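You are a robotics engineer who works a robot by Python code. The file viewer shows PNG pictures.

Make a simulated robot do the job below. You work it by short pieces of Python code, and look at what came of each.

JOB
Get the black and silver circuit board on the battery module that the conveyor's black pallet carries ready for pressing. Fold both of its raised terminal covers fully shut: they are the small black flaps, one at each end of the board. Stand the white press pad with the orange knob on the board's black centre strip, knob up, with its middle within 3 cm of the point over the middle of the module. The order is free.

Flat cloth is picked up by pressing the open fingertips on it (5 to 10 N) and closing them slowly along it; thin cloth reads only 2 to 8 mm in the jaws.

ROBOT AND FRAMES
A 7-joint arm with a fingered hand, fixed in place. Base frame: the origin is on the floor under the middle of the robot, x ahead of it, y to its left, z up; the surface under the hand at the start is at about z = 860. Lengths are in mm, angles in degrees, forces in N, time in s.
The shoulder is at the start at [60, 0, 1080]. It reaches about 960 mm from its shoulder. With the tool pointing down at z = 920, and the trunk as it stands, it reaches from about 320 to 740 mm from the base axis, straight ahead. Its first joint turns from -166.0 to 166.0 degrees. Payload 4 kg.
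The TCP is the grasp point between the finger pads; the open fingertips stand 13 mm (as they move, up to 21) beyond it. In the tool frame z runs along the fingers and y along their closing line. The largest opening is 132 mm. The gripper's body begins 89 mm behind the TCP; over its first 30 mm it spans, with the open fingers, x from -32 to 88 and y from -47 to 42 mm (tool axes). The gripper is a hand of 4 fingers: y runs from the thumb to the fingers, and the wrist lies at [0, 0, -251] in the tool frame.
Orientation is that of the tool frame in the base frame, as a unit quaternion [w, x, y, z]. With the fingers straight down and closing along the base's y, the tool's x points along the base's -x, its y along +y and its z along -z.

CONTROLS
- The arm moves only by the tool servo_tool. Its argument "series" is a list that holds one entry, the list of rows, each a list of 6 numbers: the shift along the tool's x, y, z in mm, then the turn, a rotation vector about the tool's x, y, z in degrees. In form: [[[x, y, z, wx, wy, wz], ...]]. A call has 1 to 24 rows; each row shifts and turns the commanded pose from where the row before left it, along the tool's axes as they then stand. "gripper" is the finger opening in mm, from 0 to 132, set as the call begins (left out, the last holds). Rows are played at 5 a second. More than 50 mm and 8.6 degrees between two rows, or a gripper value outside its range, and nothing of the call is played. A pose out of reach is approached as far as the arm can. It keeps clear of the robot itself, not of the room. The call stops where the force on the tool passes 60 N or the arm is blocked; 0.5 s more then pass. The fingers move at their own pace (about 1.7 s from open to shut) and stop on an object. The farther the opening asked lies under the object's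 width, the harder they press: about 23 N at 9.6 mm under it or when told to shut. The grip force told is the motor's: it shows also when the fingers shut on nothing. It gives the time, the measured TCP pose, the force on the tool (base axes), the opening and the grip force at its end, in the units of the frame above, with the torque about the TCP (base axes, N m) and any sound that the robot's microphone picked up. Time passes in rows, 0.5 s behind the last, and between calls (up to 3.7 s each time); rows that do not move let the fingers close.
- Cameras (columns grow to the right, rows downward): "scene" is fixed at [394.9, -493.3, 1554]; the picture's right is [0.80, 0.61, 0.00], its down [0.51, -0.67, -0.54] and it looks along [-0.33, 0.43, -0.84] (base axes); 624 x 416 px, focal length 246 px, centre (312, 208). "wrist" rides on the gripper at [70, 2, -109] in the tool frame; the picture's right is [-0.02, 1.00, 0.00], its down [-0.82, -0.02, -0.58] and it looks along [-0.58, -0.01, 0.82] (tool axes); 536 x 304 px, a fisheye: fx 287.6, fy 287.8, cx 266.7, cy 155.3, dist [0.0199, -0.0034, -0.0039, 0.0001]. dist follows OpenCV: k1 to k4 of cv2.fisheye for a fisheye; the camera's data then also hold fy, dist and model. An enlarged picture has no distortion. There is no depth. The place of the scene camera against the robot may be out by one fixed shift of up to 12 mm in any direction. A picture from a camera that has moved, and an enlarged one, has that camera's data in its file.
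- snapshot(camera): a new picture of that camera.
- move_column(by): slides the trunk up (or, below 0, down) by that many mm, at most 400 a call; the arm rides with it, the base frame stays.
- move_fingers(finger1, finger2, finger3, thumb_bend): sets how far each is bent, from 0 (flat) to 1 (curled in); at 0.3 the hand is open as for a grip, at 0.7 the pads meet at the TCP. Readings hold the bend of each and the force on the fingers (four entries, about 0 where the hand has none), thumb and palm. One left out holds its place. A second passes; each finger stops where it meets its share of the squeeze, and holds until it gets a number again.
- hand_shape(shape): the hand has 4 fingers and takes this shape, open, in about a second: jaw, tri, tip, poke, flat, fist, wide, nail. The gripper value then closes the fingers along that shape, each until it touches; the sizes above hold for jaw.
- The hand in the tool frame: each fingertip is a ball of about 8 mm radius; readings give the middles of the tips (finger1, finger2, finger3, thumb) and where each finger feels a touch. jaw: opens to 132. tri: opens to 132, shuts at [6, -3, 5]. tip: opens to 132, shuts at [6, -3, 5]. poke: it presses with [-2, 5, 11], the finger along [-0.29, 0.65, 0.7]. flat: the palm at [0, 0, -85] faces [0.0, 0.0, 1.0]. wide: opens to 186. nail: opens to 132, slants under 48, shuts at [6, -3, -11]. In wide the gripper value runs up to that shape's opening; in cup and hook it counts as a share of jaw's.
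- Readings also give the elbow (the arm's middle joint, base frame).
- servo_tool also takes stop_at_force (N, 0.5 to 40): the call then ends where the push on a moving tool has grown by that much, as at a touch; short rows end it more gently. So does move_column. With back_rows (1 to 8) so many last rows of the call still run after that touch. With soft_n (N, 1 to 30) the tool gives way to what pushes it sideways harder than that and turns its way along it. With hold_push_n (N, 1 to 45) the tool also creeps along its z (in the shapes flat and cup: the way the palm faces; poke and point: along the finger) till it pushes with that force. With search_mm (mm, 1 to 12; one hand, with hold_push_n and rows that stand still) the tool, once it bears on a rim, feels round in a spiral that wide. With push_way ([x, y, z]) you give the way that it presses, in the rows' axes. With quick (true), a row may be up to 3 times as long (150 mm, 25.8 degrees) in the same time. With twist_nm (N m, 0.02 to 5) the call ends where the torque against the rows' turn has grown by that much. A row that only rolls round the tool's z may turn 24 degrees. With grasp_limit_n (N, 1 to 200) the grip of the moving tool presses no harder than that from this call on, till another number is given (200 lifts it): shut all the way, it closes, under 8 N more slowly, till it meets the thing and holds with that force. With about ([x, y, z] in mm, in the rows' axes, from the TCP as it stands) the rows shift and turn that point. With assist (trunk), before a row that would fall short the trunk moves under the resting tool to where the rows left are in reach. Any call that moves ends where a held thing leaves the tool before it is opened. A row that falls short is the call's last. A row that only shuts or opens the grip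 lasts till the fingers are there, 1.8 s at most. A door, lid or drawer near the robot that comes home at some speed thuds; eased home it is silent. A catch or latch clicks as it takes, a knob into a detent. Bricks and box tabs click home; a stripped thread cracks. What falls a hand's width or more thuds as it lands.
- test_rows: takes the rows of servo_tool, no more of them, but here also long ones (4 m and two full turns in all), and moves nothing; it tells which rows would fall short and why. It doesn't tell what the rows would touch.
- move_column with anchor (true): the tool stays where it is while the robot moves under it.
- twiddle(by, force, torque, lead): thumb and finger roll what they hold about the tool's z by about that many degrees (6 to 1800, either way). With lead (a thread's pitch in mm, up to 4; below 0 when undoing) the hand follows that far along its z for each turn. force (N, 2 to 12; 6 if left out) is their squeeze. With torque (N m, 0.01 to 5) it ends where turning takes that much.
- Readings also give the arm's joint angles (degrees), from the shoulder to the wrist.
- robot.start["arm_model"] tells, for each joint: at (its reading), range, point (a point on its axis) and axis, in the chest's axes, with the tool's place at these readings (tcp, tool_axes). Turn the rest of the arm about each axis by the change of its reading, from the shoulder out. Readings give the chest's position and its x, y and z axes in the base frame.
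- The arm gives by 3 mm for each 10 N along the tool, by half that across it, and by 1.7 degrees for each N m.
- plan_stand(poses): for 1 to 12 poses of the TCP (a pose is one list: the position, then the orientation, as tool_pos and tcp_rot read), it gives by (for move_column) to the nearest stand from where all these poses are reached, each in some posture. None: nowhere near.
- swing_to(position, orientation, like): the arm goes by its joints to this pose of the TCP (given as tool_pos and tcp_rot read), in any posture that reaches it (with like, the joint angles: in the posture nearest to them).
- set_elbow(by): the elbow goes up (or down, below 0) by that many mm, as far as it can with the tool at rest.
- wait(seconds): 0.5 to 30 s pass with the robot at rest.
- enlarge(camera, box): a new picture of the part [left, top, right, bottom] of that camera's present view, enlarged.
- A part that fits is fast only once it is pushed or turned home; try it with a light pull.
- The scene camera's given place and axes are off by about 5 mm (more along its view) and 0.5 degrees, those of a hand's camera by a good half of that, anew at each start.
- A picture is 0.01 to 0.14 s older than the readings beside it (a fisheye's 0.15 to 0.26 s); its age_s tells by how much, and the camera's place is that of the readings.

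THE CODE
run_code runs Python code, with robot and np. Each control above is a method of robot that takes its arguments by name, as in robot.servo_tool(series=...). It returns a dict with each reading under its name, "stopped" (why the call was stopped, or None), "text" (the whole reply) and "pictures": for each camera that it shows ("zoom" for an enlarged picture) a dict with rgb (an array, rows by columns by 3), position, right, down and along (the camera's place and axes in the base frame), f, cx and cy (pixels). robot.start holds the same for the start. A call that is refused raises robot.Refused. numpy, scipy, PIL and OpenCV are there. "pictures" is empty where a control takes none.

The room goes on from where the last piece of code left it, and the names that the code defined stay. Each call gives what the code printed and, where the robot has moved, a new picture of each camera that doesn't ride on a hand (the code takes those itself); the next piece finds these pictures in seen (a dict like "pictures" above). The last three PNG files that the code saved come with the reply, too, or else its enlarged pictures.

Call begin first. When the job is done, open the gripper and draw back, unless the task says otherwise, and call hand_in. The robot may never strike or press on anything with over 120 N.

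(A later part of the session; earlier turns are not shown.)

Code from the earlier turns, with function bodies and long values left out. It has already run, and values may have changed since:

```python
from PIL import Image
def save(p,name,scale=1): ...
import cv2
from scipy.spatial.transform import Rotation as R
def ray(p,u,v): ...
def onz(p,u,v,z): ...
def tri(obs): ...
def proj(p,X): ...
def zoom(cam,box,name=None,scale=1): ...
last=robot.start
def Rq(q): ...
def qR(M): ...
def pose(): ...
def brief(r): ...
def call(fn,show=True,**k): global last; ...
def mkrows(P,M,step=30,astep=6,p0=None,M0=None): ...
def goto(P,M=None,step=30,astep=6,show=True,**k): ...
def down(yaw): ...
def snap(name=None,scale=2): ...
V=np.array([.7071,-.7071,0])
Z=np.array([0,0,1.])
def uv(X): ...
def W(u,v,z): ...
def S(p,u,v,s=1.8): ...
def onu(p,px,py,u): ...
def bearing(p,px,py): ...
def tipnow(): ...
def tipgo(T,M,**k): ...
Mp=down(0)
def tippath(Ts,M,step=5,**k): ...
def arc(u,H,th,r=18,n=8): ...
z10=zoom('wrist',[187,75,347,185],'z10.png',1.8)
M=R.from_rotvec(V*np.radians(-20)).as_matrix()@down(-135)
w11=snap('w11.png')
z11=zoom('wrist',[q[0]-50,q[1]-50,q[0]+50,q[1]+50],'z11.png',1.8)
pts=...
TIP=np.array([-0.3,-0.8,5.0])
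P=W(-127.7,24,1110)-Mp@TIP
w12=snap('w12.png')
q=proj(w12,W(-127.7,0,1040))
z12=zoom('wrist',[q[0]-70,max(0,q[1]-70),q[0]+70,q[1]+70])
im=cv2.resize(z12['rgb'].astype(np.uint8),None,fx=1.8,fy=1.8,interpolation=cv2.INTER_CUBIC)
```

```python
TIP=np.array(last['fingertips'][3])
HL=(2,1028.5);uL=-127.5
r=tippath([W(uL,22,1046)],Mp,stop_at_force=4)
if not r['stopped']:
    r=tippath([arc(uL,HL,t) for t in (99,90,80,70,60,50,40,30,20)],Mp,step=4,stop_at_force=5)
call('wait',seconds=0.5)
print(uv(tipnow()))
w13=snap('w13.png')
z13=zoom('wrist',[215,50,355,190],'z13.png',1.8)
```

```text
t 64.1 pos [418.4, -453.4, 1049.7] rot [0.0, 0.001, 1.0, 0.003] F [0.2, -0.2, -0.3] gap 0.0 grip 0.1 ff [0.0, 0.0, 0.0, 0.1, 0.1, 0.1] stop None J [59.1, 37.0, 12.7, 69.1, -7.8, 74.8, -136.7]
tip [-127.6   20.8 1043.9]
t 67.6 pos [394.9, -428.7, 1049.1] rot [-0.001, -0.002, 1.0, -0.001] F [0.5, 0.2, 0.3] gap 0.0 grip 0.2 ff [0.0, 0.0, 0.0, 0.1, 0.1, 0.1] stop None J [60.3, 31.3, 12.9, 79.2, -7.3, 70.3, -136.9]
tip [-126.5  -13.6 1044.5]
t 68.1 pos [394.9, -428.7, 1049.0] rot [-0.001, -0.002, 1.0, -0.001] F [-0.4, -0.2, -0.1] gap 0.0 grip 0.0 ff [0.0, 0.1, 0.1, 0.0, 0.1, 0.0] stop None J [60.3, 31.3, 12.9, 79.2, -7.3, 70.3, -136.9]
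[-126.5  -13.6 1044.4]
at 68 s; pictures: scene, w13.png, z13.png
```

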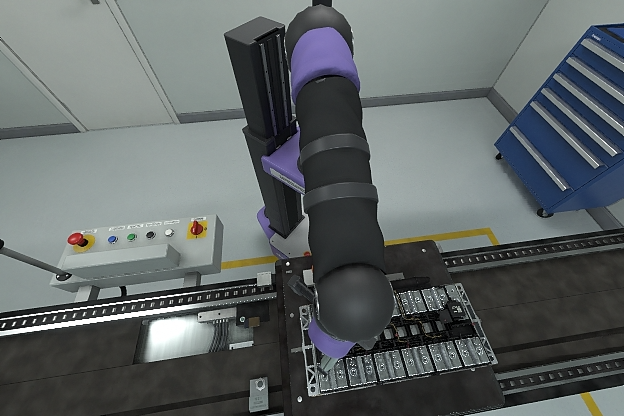

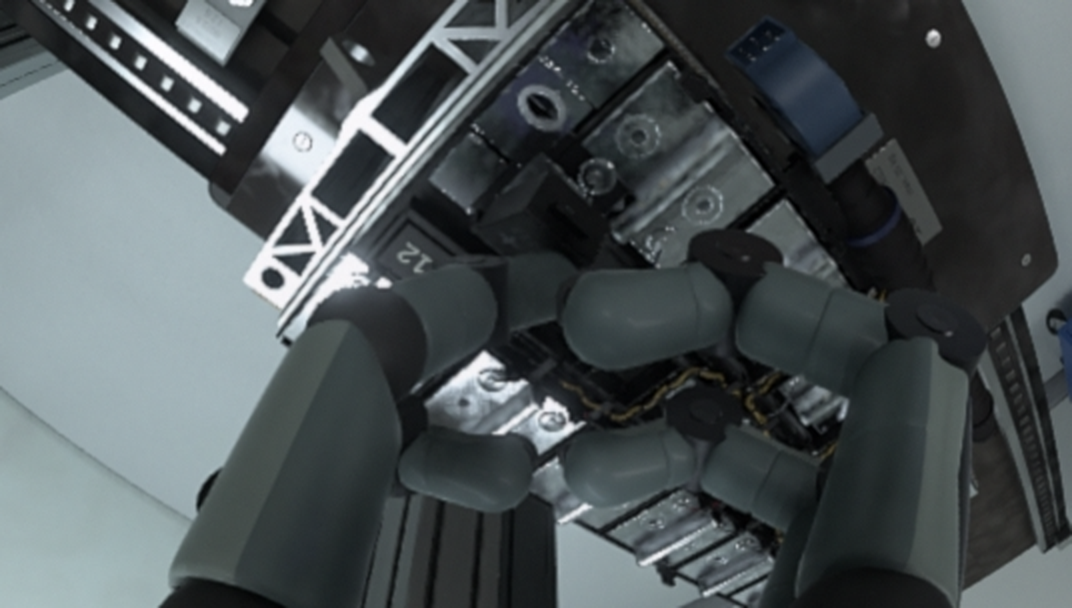

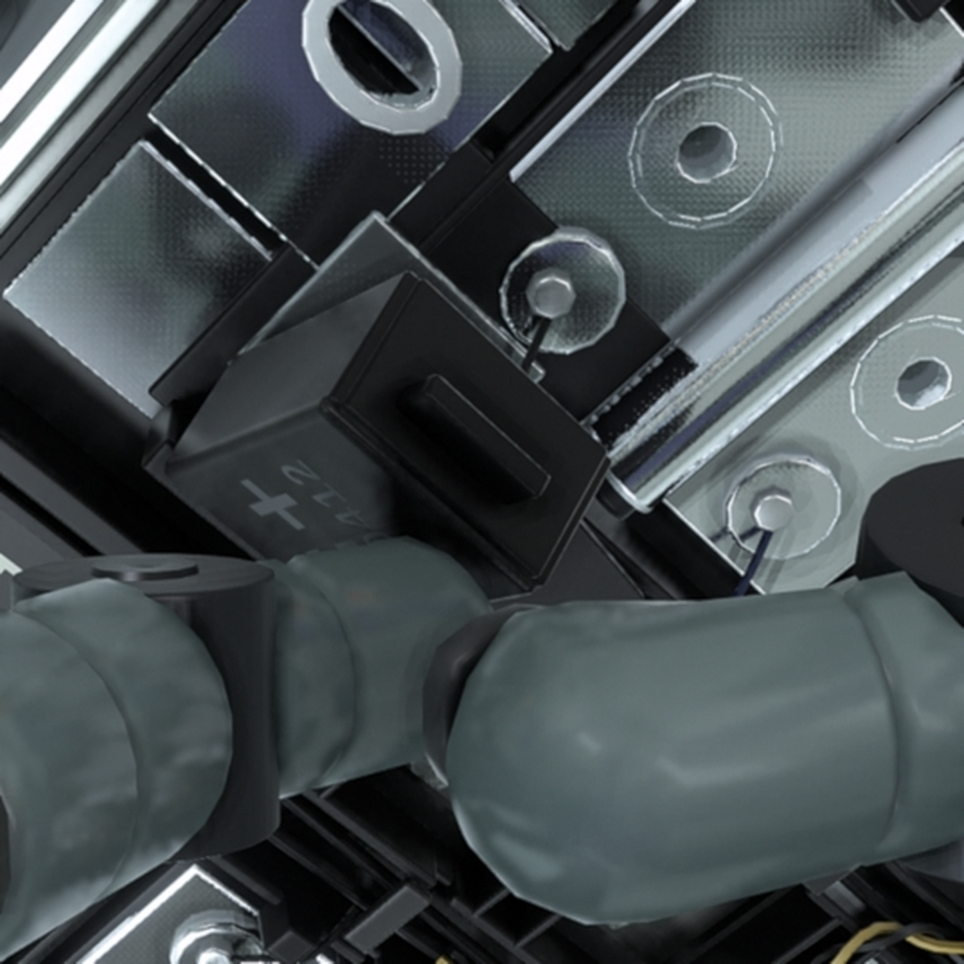

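```python
r=tippath([W(uL,-16,1039),W(uL,-17,1031)],Mp,step=1.0,stop_at_force=4)
print(r['text'])
call('wait',seconds=0.5)
print(uv(tipnow()))
z14=zoom('wrist',[215,50,355,190],'z14.png',1.8)
```

```text
t 71.6 pos [391.7, -427.5, 1037.8] rot [-0.001, -0.002, 1.0, -0.002] F [-0.5, 0.1, 0.1] gap 0.0 grip 0.1 ff [0.0, 0.0, 0.1, 0.0, 1.0, 0.1] stop None J [60.4, 31.3, 12.9, 81.4, -7.4, 68.2, -136.9]
    touch: [-, -, -, [2.1, 1.3, 15.1]]
    heard: click
tip [-127.9  -16.7 1033.2]
time_s: 71.6
tool_pos: [391.7, -427.5, 1037.8]
tcp_rot: [-0.001, -0.002, 1.0, -0.002]
ft_force: [-0.5, 0.1, 0.1]
wrist_torque: [0.02, 0.0, -0.03]
finger_gap: 0.0
grasp_force: 0.1
shape: poke
bend: [0.81, 0.81, 0.81, 0.31]
finger forces: [0.0, 0.0, 0.1, 0.0, 1.0, 0.1]
fingertips: [[17.9, 11.5, -33.4], [-18.1, 10.4, -32.8], [-17.6, -10.7, -33.6], [1.0, -0.1, 4.6]]
touch: [-, -, -, [2.1, 1.3, 15.1]]
joint angles: [60.4, 31.3, 12.9, 81.4, -7.4, 68.2, -136.9]
elbow: [178.4, -188.6, 1376.4]
joints allow a turn about the tool's z of: [350.0, -70.0]
trunk travel left (down, up): [-525.0, 65.0]
chest position: [0.4, 1.3, 1080.2]
chest axes: [[1.0, -0.0021, 0.0001], [0.0021, 1.0, 0.0001], [-0.0001, -0.0001, 1.0]]
heard: click
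t 72.1 pos [393.7, -426.2, 1038.3] rot [-0.001, -0.003, 1.0, -0.002] F [-0.8, -0.2, 2.0] gap 0.0 grip 0.0 ff [0.0, 0.0, 0.0, 0.0, 2.5, 0.1] stop None J [60.3, 31.3, 12.9, 81.3, -7.5, 68.3, -136.8]
    touch: [-, -, -, [0.8, 1.0, 16.4]]
[-124.1  -16.3 1033.5]
at 72 s; pictures: scene, z14.png
```

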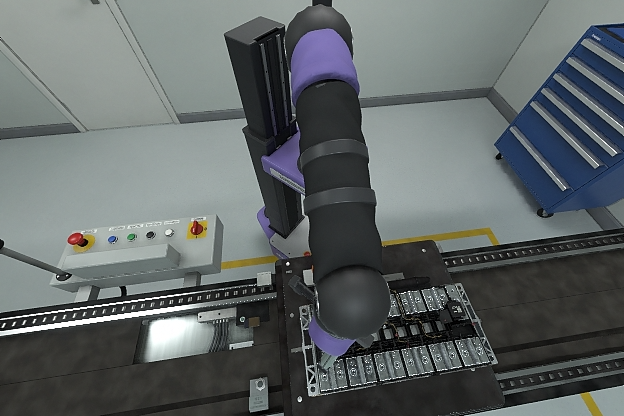

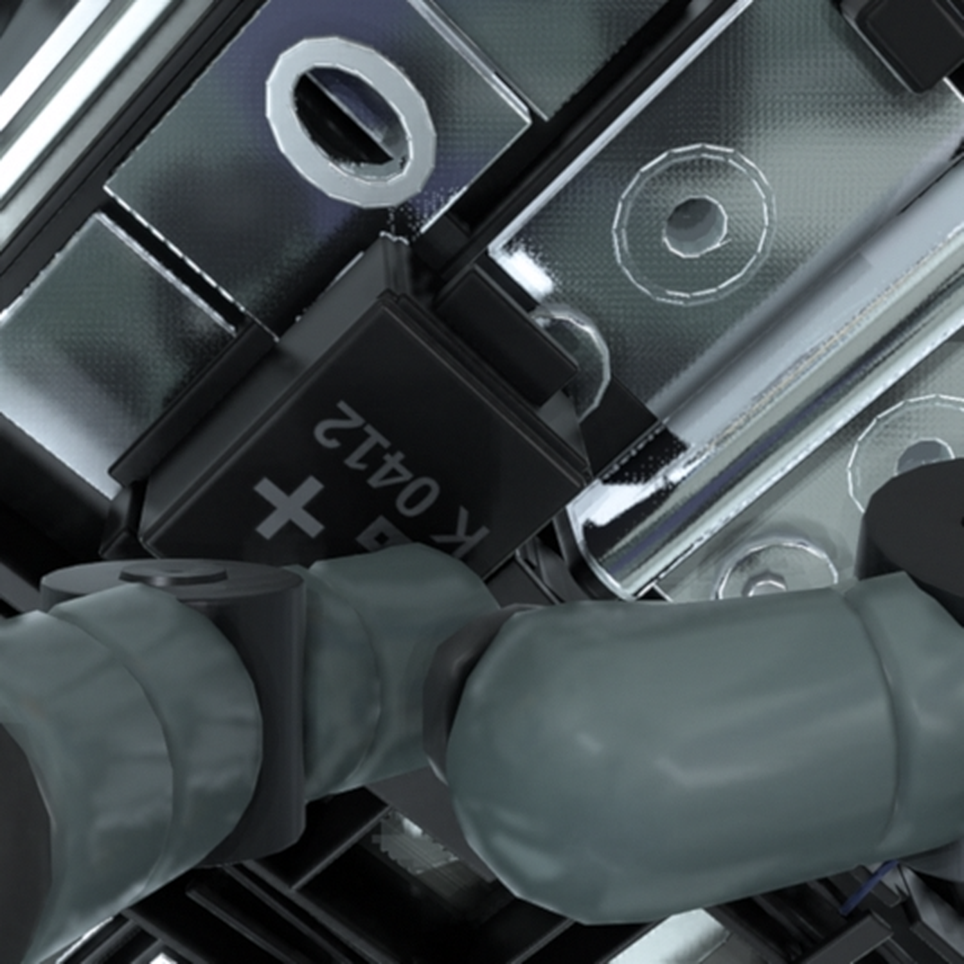

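```python
T=uv(tipnow())
r=tippath([W(T[0],T[1],1045),W(T[0],T[1],1080)],Mp,step=5)
goto(W(-130,-35,1105),down(-45))
call('hand_shape',shape='jaw')
call('wait',seconds=0.5)
w15=snap()
q=proj(w15,W(-130,-10,1025))
z15=zoom('wrist',[q[0]-50,q[1]-50,q[0]+50,q[1]+50],'z15.png',1.8)
M=R.from_rotvec(V*np.radians(-15)).as_matrix()@down(-135)
goto(W(-80,-10,1090),M)
call('wait',seconds=0.5)
w16=snap('w16.png')
q=proj(w16,W(-128,-10,1025))
z16=zoom('wrist',[q[0]-50,q[1]-50,q[0]+50,q[1]+50],'z16.png',1.8)
```

```text
t 74.5 pos [393.3, -426.8, 1085.0] rot [0.003, 0.003, 1.0, 0.0] F [-0.2, 0.2, 0.3] gap 0.0 grip 0.0 ff [0.0, 0.1, 0.0, 0.0, 0.1, 0.0] stop None J [60.6, 29.5, 13.2, 76.0, -6.4, 75.2, -137.2]
tip [-125.1  -14.6 1080.1]
t 76.6 pos [375.3, -417.2, 1103.6] rot [-0.002, 0.384, 0.923, -0.001] F [-0.3, 0.1, 0.9] gap 0.0 grip 0.0 ff [0.1, 0.0, 0.0, 0.1, 0.0, 0.0] stop None J [55.5, 25.5, 4.2, 78.3, -2.0, 76.4, -96.2]
t 77.5 pos [376.4, -414.5, 1104.0] rot [-0.004, 0.382, 0.924, -0.001] F [-0.3, 0.2, -0.2] gap 131.5 grip 0.1 ff [0.0, 0.0, 0.0, 0.0, 0.0, 0.0] stop None J [55.5, 25.5, 4.2, 78.3, -2.1, 76.4, -96.3]
t 78.0 pos [376.3, -414.5, 1104.0] rot [-0.003, 0.383, 0.924, 0.0] F [0.2, 0.3, 0.8] gap 131.3 grip 0.1 ff [0.1, 0.1, 0.1, 0.0, 0.1, 0.1] stop None J [55.5, 25.5, 4.2, 78.3, -2.0, 76.4, -96.3]
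t 81.7 pos [429.3, -399.1, 1090.1] rot [0.053, 0.916, 0.379, -0.12] F [-0.4, -0.1, 0.7] gap 131.3 grip 0.0 ff [0.0, 0.0, 0.1, 0.0, 0.0, 0.1] stop None J [30.3, 30.2, -15.8, 75.6, -7.4, 75.2, 2.9]
t 82.2 pos [429.5, -399.4, 1089.7] rot [0.053, 0.916, 0.38, -0.12] F [-0.1, -0.8, 0.6] gap 131.3 grip 0.1 ff [0.1, 0.1, 0.1, 0.1, 0.1, 0.1] stop None J [30.3, 30.2, -15.8, 75.7, -7.4, 75.1, 2.7]
at 82 s; pictures: scene, z15.png, w16.png, z16.png
```

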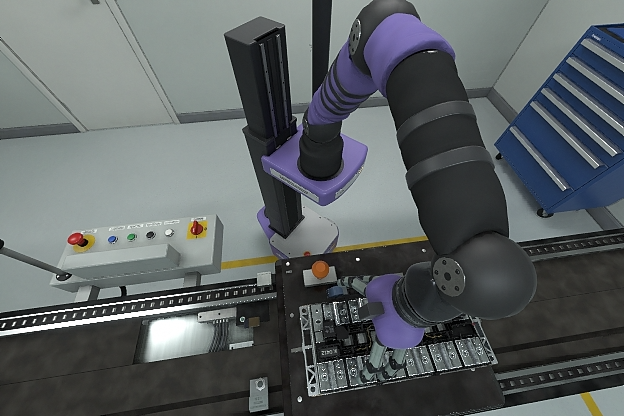

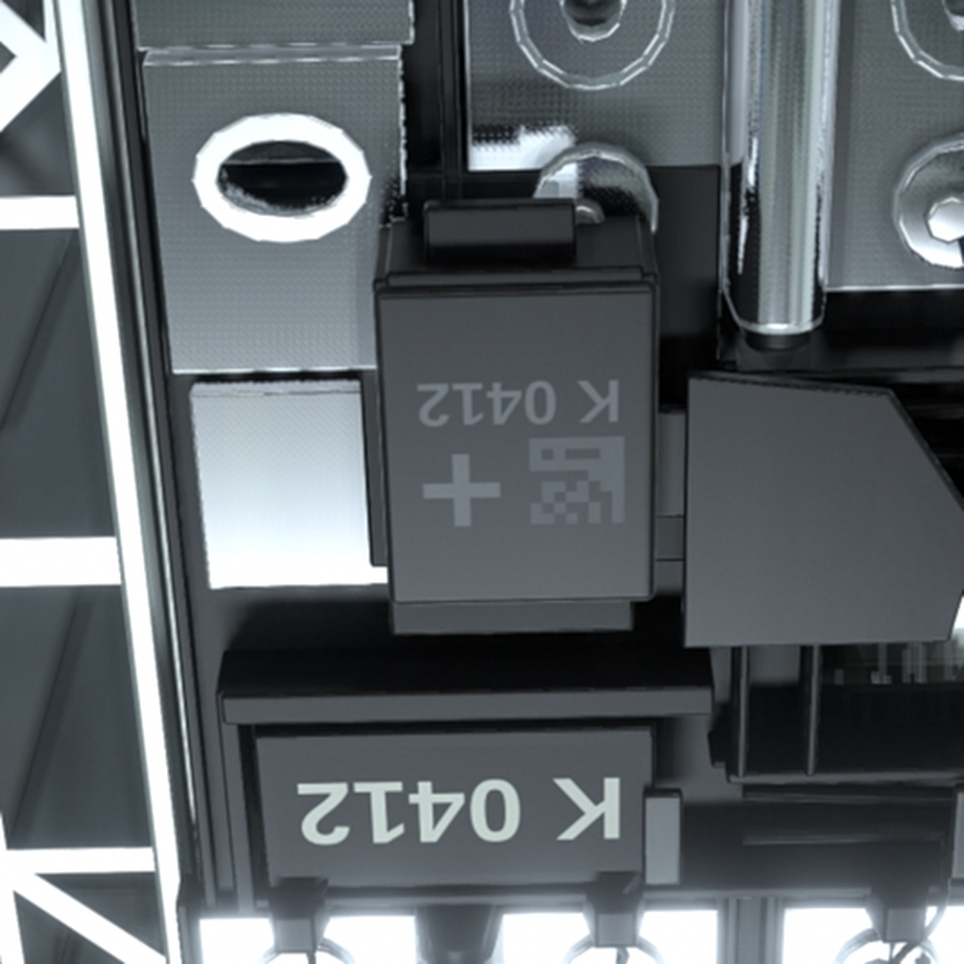

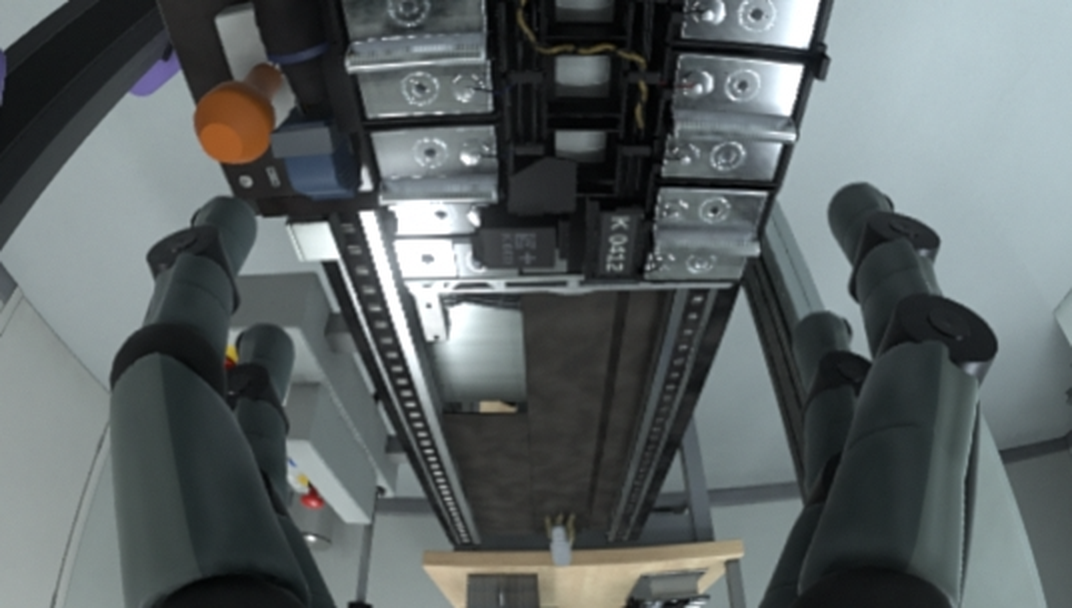

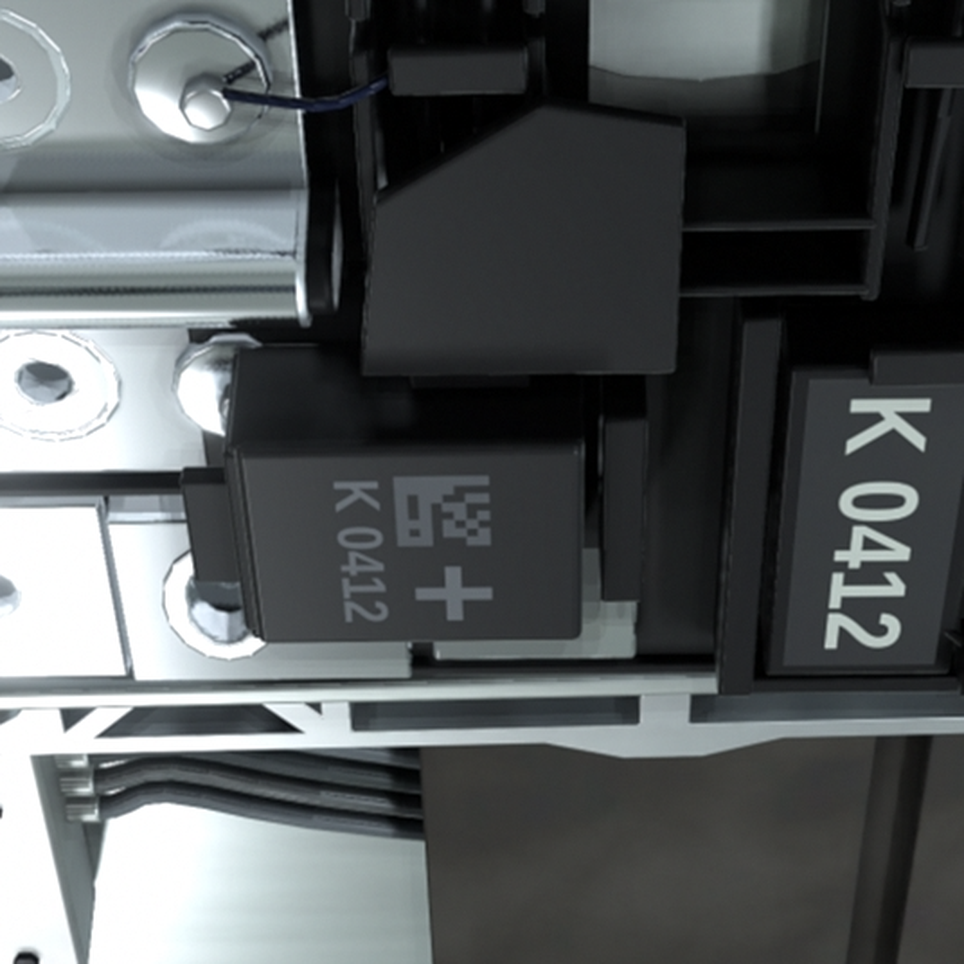

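```python
pts={'free_out':((381,293),(263,638)),'hinge_out':((393,600),(579,637)),'free_in':((652,292),(243,457)),'hinge_in':((650,598),(582,451)),'pent1':((690,376),(362,374)),'pent2':((686,646),(675,372))}
for k,(a,b) in pts.items():
    X,e=tri([S(z15,*a),S(z16,*b)]);print(k,uv(X),e)
goto(W(20,0,1100),down(-135))
call('wait',seconds=0.5)
w17=snap()
q=proj(w17,W(0,0,1020));print(q)
z17=zoom('wrist',[q[0]-80,max(0,q[1]-80),q[0]+80,q[1]+80],'z17.png',1.8)
goto(W(0,-30,1100),down(-45))
call('wait',seconds=0.5)
w18=snap()
q=proj(w18,W(0,0,1020));print(q)
z18=zoom('wrist',[q[0]-80,q[1]-80,q[0]+80,q[1]+80],'z18.png',1.8)
print(uv([285,-313,940]))
```

```text
free_out [-137.3  -28.5 1029.4] [0.5, 0.5]
hinge_out [-137.5   -3.4 1030. ] [0.5, 0.5]
free_in [-117.5  -28.3 1030. ] [0.6, 0.6]
hinge_in [-117.4   -3.4 1030.5] [0.5, 0.5]
pent1 [-114.3  -19.4 1025. ] [0.6, 0.6]
pent2 [-114.1    3.6 1025.9] [0.5, 0.5]
t 83.4 pos [508.4, -334.1, 1099.8] rot [-0.003, 0.924, 0.383, -0.003] F [0.2, 0.1, 0.7] gap 131.3 grip 0.1 ff [0.0, 0.0, 0.0, 0.1, 0.0, 0.1] stop None J [30.7, 32.5, -10.1, 68.0, 5.4, 80.3, 4.7]
t 83.9 pos [508.9, -332.0, 1099.8] rot [-0.003, 0.924, 0.383, 0.0] F [-0.1, -0.3, 0.2] gap 131.3 grip 0.0 ff [0.0, 0.1, 0.1, 0.1, 0.0, 0.0] stop None J [30.8, 32.2, -10.1, 68.2, 5.4, 80.2, 4.7]
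[269.26274552 106.15722662]
t 87.3 pos [471.0, -331.0, 1102.4] rot [0.0, 0.383, 0.924, -0.001] F [0.6, -0.8, -0.7] gap 131.3 grip 0.0 ff [0.0, 0.0, 0.1, 0.0, 0.0, 0.0] stop None J [43.4, 26.4, 7.0, 77.7, -3.3, 76.2, -81.4]
t 87.8 pos [471.6, -330.0, 1099.5] rot [-0.001, 0.385, 0.923, -0.001] F [0.2, -0.8, 0.1] gap 131.3 grip 0.1 ff [0.1, 0.0, 0.0, 0.0, 0.0, 0.1] stop None J [43.4, 26.4, 6.9, 77.7, -3.2, 76.2, -81.4]
[272.6857299  115.80164088]
[-121.6 -172.5  940. ]
at 88 s; pictures: scene, z17.png, z18.png
```

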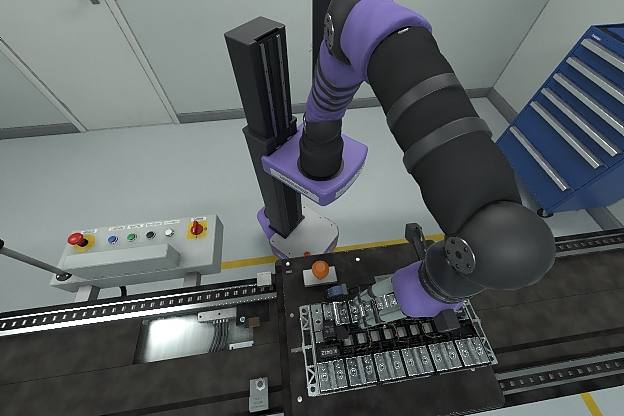

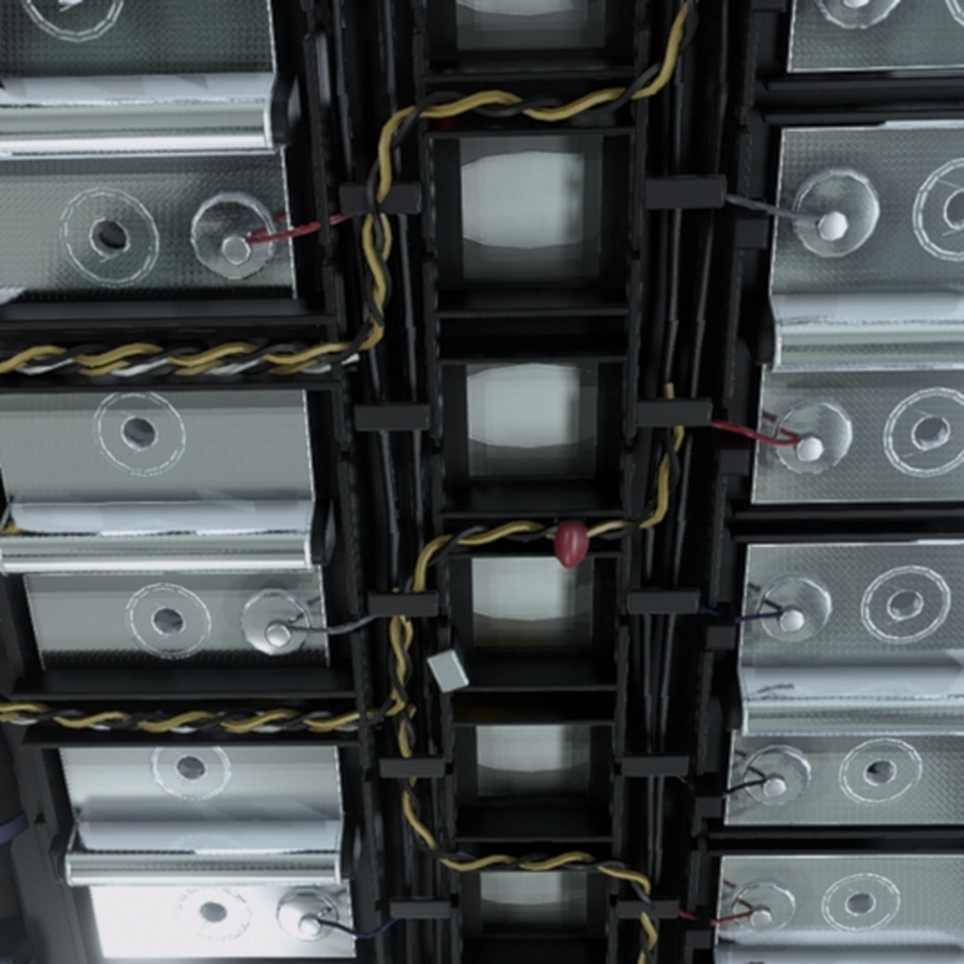

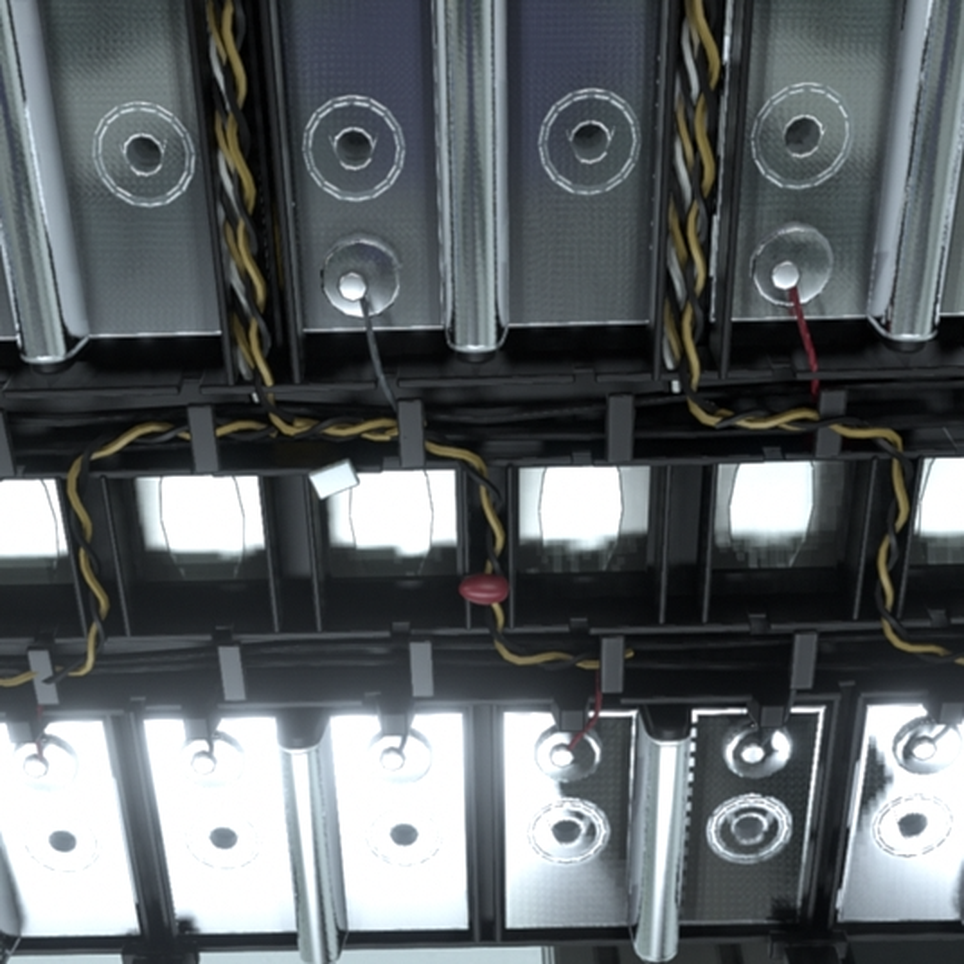

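```python
pts={'red':((570,542),(484,589)),'clipN1':((392,416),(620,428)),'clipN2':((403,603),(411,433)),'clipF1':((674,413),(612,664)),'clipF2':((663,602),(422,668)),'white':((447,671),(334,481)),'holeN':((140,432),(590,141)),'holeN2':((169,620),(353,148)),'holeF':((931,431),(568,830)),'holeF2':((905,603),(404,834))}
for k,(a,b) in pts.items():
    X,e=tri([S(z17,*a),S(z18,*b)]);print(k,uv(X),e)
P=W(-115,-190,1080)
t=robot.test_rows(series=[mkrows(P,down(-45))])['text'];print(t)
goto(W(-115,-190,1100),down(-45))
call('wait',seconds=0.5)
w19=snap('w19.png')
q=proj(w19,W(-121,-170,910));print(q)
z19=zoom('wrist',[q[0]-60,max(0,q[1]-60),q[0]+60,q[1]+60],'z19.png',1.8)
```

```text
red [-9.0000e-01  1.0400e+01  1.0245e+03] [1.4, 1.4]
clipN1 [  16.4  -11.9 1023.6] [1.6, 1.6]
clipN2 [  -9.9  -11.8 1023.2] [1.6, 1.6]
clipF1 [  16.5   22.8 1024.7] [1.5, 1.5]
clipF2 [  -9.8   22.8 1024.7] [1.5, 1.5]
white [ -20.    -6.1 1024.5] [1.4, 1.4]
holeN [  12.3  -45.3 1016.7] [1.8, 1.8]
holeN2 [ -15.6  -45.2 1016.3] [1.7, 1.7]
holeF [  11.3   56.2 1019.6] [1.5, 1.5]
holeF2 [ -13.8   56.5 1019.2] [1.3, 1.3]
every row is in reach
fingertips at the last pose, as now bent (base frame): [[315.0, -232.0, 1076.0], [340.0, -258.0, 1075.0], [237.0, -363.0, 1075.0], [211.0, -337.0, 1075.0]]
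t 89.6 pos [276.5, -298.4, 1100.4] rot [0.003, 0.381, 0.925, 0.0] F [-0.2, -0.3, -0.3] gap 131.3 grip 0.0 ff [0.1, 0.0, 0.1, 0.0, 0.0, 0.1] stop None J [55.1, 1.7, 1.1, 111.6, 0.1, 66.3, -99.4]
t 90.1 pos [276.7, -298.1, 1100.5] rot [0.003, 0.381, 0.925, -0.001] F [-0.8, 0.2, 0.1] gap 131.3 grip 0.0 ff [0.1, 0.1, 0.0, 0.0, 0.0, 0.0] stop None J [55.0, 1.8, 1.1, 111.5, 0.0, 66.5, -99.3]
[262.07489823  59.68362886]
at 90 s; pictures: scene, w19.png, z19.png
```

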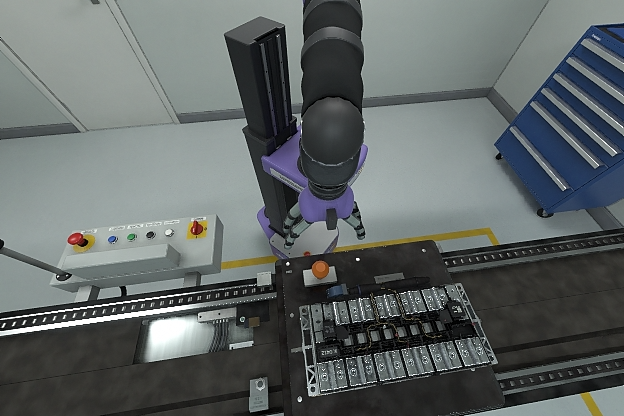

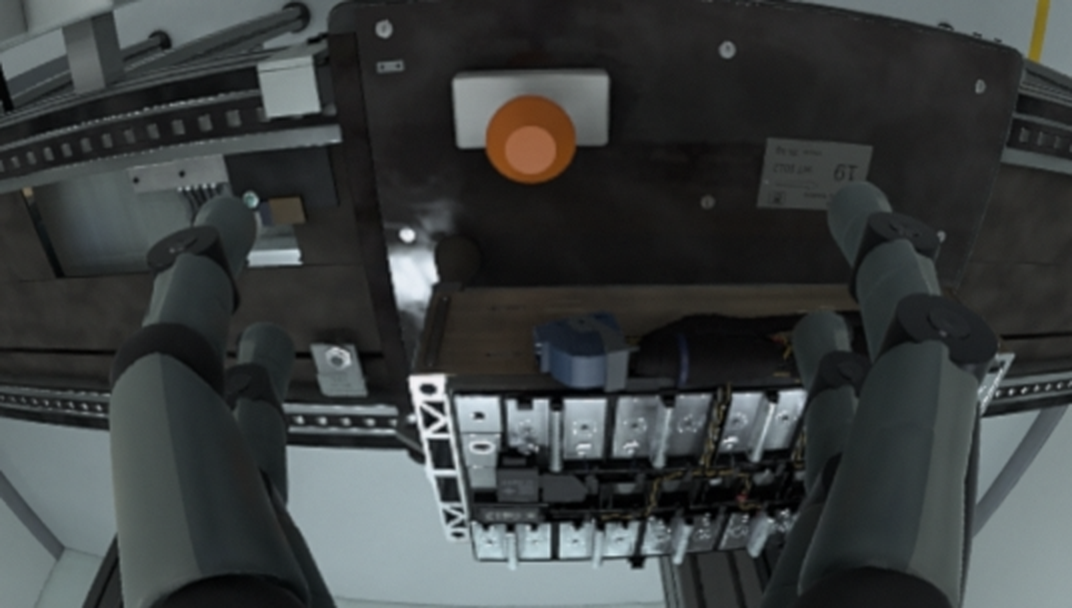

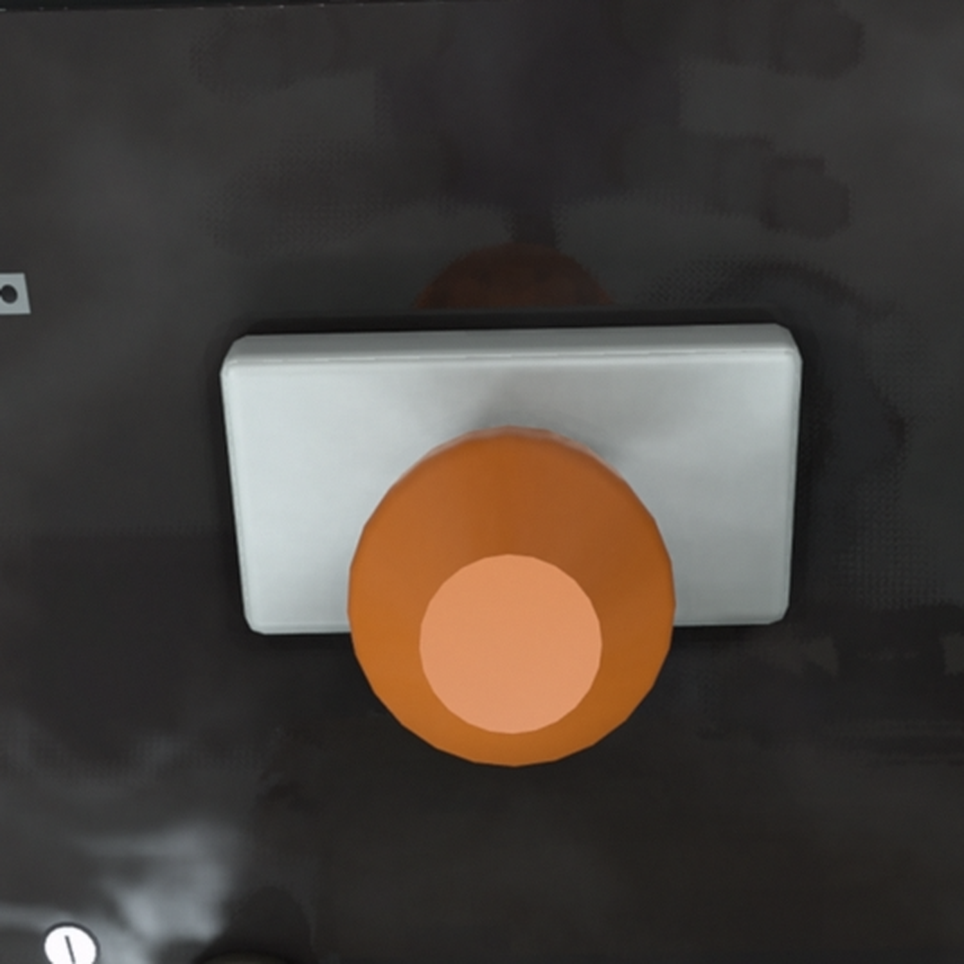

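```python
M=R.from_rotvec(V*np.radians(-15)).as_matrix()@down(-135)
P=W(-40,-200,1060)
t=robot.test_rows(series=[mkrows(W(-40,-200,1100),M)+mkrows(P,M,p0=W(-40,-200,1100),M0=M)])['text'];print(t)
if 'every row' in t:
    goto(W(-40,-200,1100),M);goto(P,M)
    call('wait',seconds=0.5)
    w20=snap('w20.png')
    q=proj(w20,W(-115,-175,920));print(q)
    z20=zoom('wrist',[q[0]-60,max(0,q[1]-60),q[0]+60,q[1]+60],'z20.png',1.8)
```

```text
every row is in reach
fingertips at the last pose, as now bent (base frame): [[386.0, -276.0, 1050.0], [361.0, -300.0, 1059.0], [257.0, -196.0, 1060.0], [281.0, -172.0, 1051.0]]
t 93.7 pos [323.7, -235.7, 1101.3] rot [0.049, 0.916, 0.378, -0.122] F [-0.5, 0.6, 0.1] gap 131.3 grip 0.1 ff [0.1, 0.1, 0.0, 0.0, 0.0, 0.1] stop None J [42.6, 1.6, 11.4, 113.4, -15.9, 69.5, 20.1]
t 94.5 pos [319.3, -235.2, 1057.6] rot [0.048, 0.916, 0.379, -0.121] F [0.2, 0.0, 0.8] gap 131.3 grip 0.0 ff [0.0, 0.0, 0.0, 0.0, 0.0, 0.1] stop None J [42.2, 3.9, 11.0, 118.6, -17.3, 62.5, 22.5]
t 95.0 pos [319.4, -235.4, 1057.9] rot [0.048, 0.916, 0.379, -0.121] F [0.0, -0.1, 0.2] gap 131.3 grip 0.1 ff [0.0, 0.0, 0.0, 0.0, 0.0, 0.1] stop None J [42.3, 3.9, 11.0, 118.6, -17.2, 62.5, 22.4]
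[295.0544427   86.62321324]
at 95 s; pictures: scene, w20.png, z20.png
```

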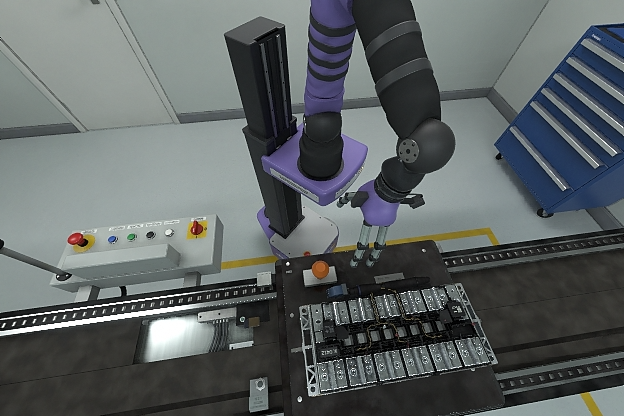

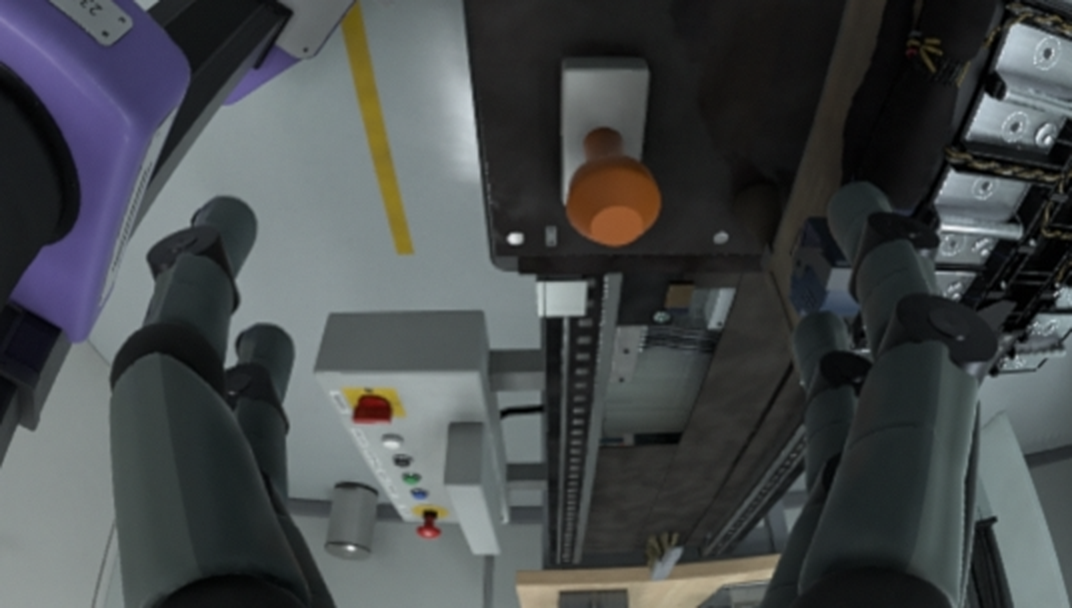

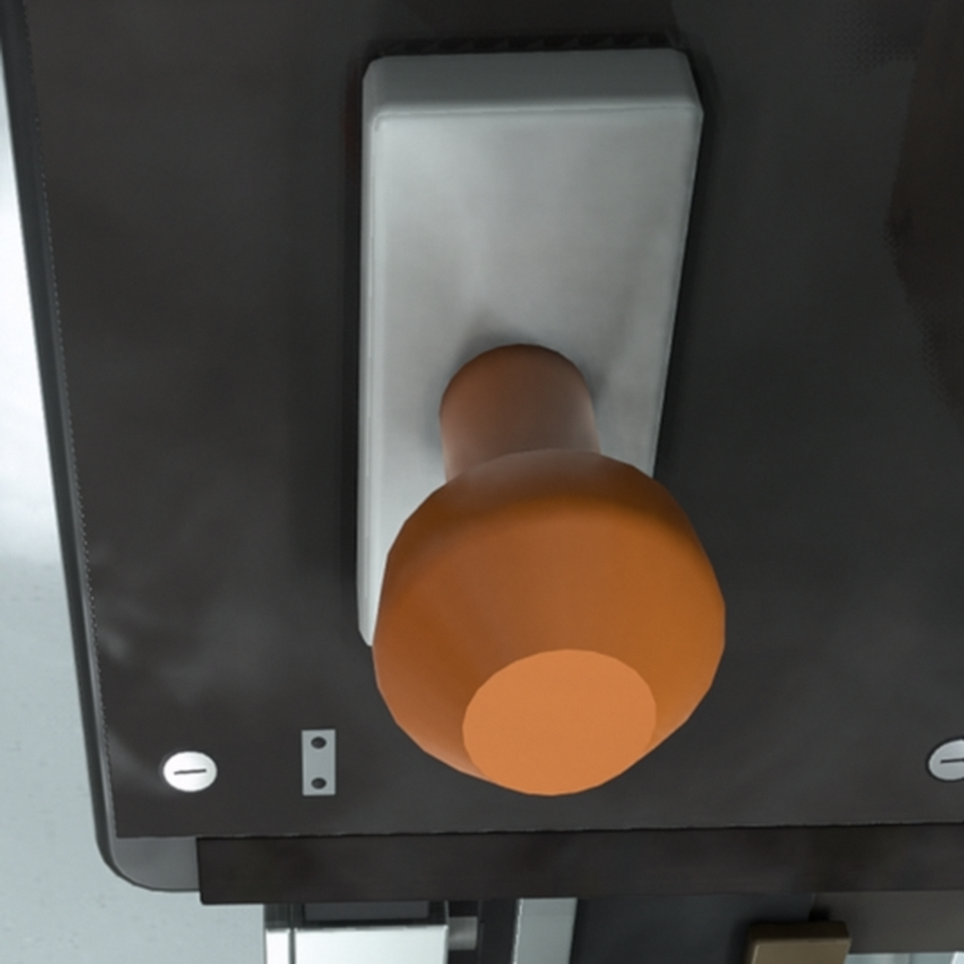

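```python
pts={'top':((511,643),(559,722)),'c_pu_mv':((798,353),(376,113)),'c_pu_pv':((787,618),(700,106)),'bot_pu_mv':((783,326),(372,60)),'dot':((8,294),(318,742)),'screw':((70,946),(951,761))}
for k,(a,b) in pts.items():
    X,e=tri([S(z19,*a),S(z20,*b)]);print(k,uv(X),e)
    if k=='top':KT=X
    if k=='c_pu_mv':zt=X[2]
for a in [(225,368),(798,353),(787,618),(249,628)]: print(uv(onz(*S(z19,*a),zt)))
# knob widest ring
for zz in (KT[2]-10,KT[2]-15,KT[2]-20):
    a=onz(*S(z19,348,603),zz);b=onz(*S(z19,676,600),zz);c=onz(*S(z19,513,767),zz);print(zz,np.linalg.norm(a-b),uv((a+b)/2),uv(c))
    a=onz(*S(z20,373,645),zz);b=onz(*S(z20,726,622),zz);print('  ',np.linalg.norm(a-b),uv((a+b)/2))
a=onz(*S(z20,440,415),zt);b=onz(*S(z20,594,405),zt);print('stem',np.linalg.norm(a-b),uv((a+b)/2))
```

```text
top [-117.6 -166.8  954.8] [1.4, 1.4]
c_pu_mv [ -74.3 -187.2  889. ] [1.5, 1.5]
c_pu_pv [ -73.7 -147.1  890.5] [1.7, 1.7]
bot_pu_mv [ -75.  -187.4  873.2] [1.9, 1.9]
dot [-195.6 -194.4  872. ] [1.5, 1.5]
screw [-202.3  -82.1  873.4] [1.1, 1.1]
[-160.2 -188.2  889. ]
[ -74.  -188.7  889. ]
[ -73.3 -148.4  889. ]
[-160.4 -148.4  889. ]
944.7767077507971 43.64630896409447 [-117.2 -170.4  944.8] [-117.6 -147.1  944.8]
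   43.07179996460258 [-112.9 -166.2  944.8]
939.7767077507971 44.46634821348166 [-117.3 -168.8  939.8] [-117.6 -145.   939.8]
   44.146320782049465 [-117.  -165.4  939.8]
934.7767077507971 45.2863874628688 [-117.3 -167.1  934.8] [-117.7 -142.9  934.8]
   45.220841599496396 [-121.1 -164.6  934.8]
stem 21.751089154455652 [-118.5 -165.   889. ]
at 95 s; pictures: none, as the robot has not moved
```

```python
Mg=down(-45)
K=W(-117.3,-166.5,0)
goto(W(-60,-190,1090),down(-110))
goto(K+1070*Z,Mg,gripper=100)
goto(K+985*Z,Mg,step=15,stop_at_force=5)
call('wait',seconds=0.5)
print(uv(pose()[0]),last['fingertips'])
w21=snap('w21.png')
z21=zoom('wrist',[187,40,347,200],'z21.png',1.8)
s21=zoom('scene',[270,230,374,300],'s21.png',1.6)
```

```text
t 96.4 pos [318.3, -258.7, 1090.3] rot [0.001, 0.817, 0.576, 0.003] F [0.0, 0.0, -0.3] gap 131.3 grip 0.1 ff [0.0, 0.0, 0.0, 0.1, 0.1, 0.0] stop None J [50.3, 2.0, 5.1, 113.2, 0.3, 64.8, -25.6]
t 99.1 pos [293.2, -313.3, 1071.5] rot [0.001, 0.383, 0.924, -0.003] F [-0.3, -0.4, -0.5] gap 96.9 grip 0.0 ff [0.0, 0.0, 0.1, 0.0, 0.0, 0.1] stop None J [62.2, 6.6, 9.6, 111.0, -1.5, 62.3, -96.9]
t 102.9 pos [292.4, -314.4, 985.5] rot [0.0, 0.385, 0.923, 0.003] F [0.1, 1.4, 0.3] gap 96.9 grip 0.0 ff [0.0, 0.1, 0.0, 0.1, 0.1, 0.0] stop None J [61.5, 13.3, 8.8, 119.1, -2.3, 47.8, -96.3]
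t 103.5 pos [292.4, -314.2, 985.7] rot [0.0, 0.385, 0.923, 0.003] F [0.6, 0.7, -0.7] gap 96.9 grip 0.1 ff [0.0, 0.1, 0.1, 0.0, 0.1, 0.0] stop None J [61.5, 13.3, 8.8, 119.1, -2.2, 47.8, -96.3]
[-117.2 -166.5  985.7] [[17.2, 58.0, 5.9], [-18.1, 58.2, 5.1], [-17.8, -56.8, 5.9], [17.8, -58.4, 5.4]]
at 103 s; pictures: scene, w21.png, z21.png, s21.png
```

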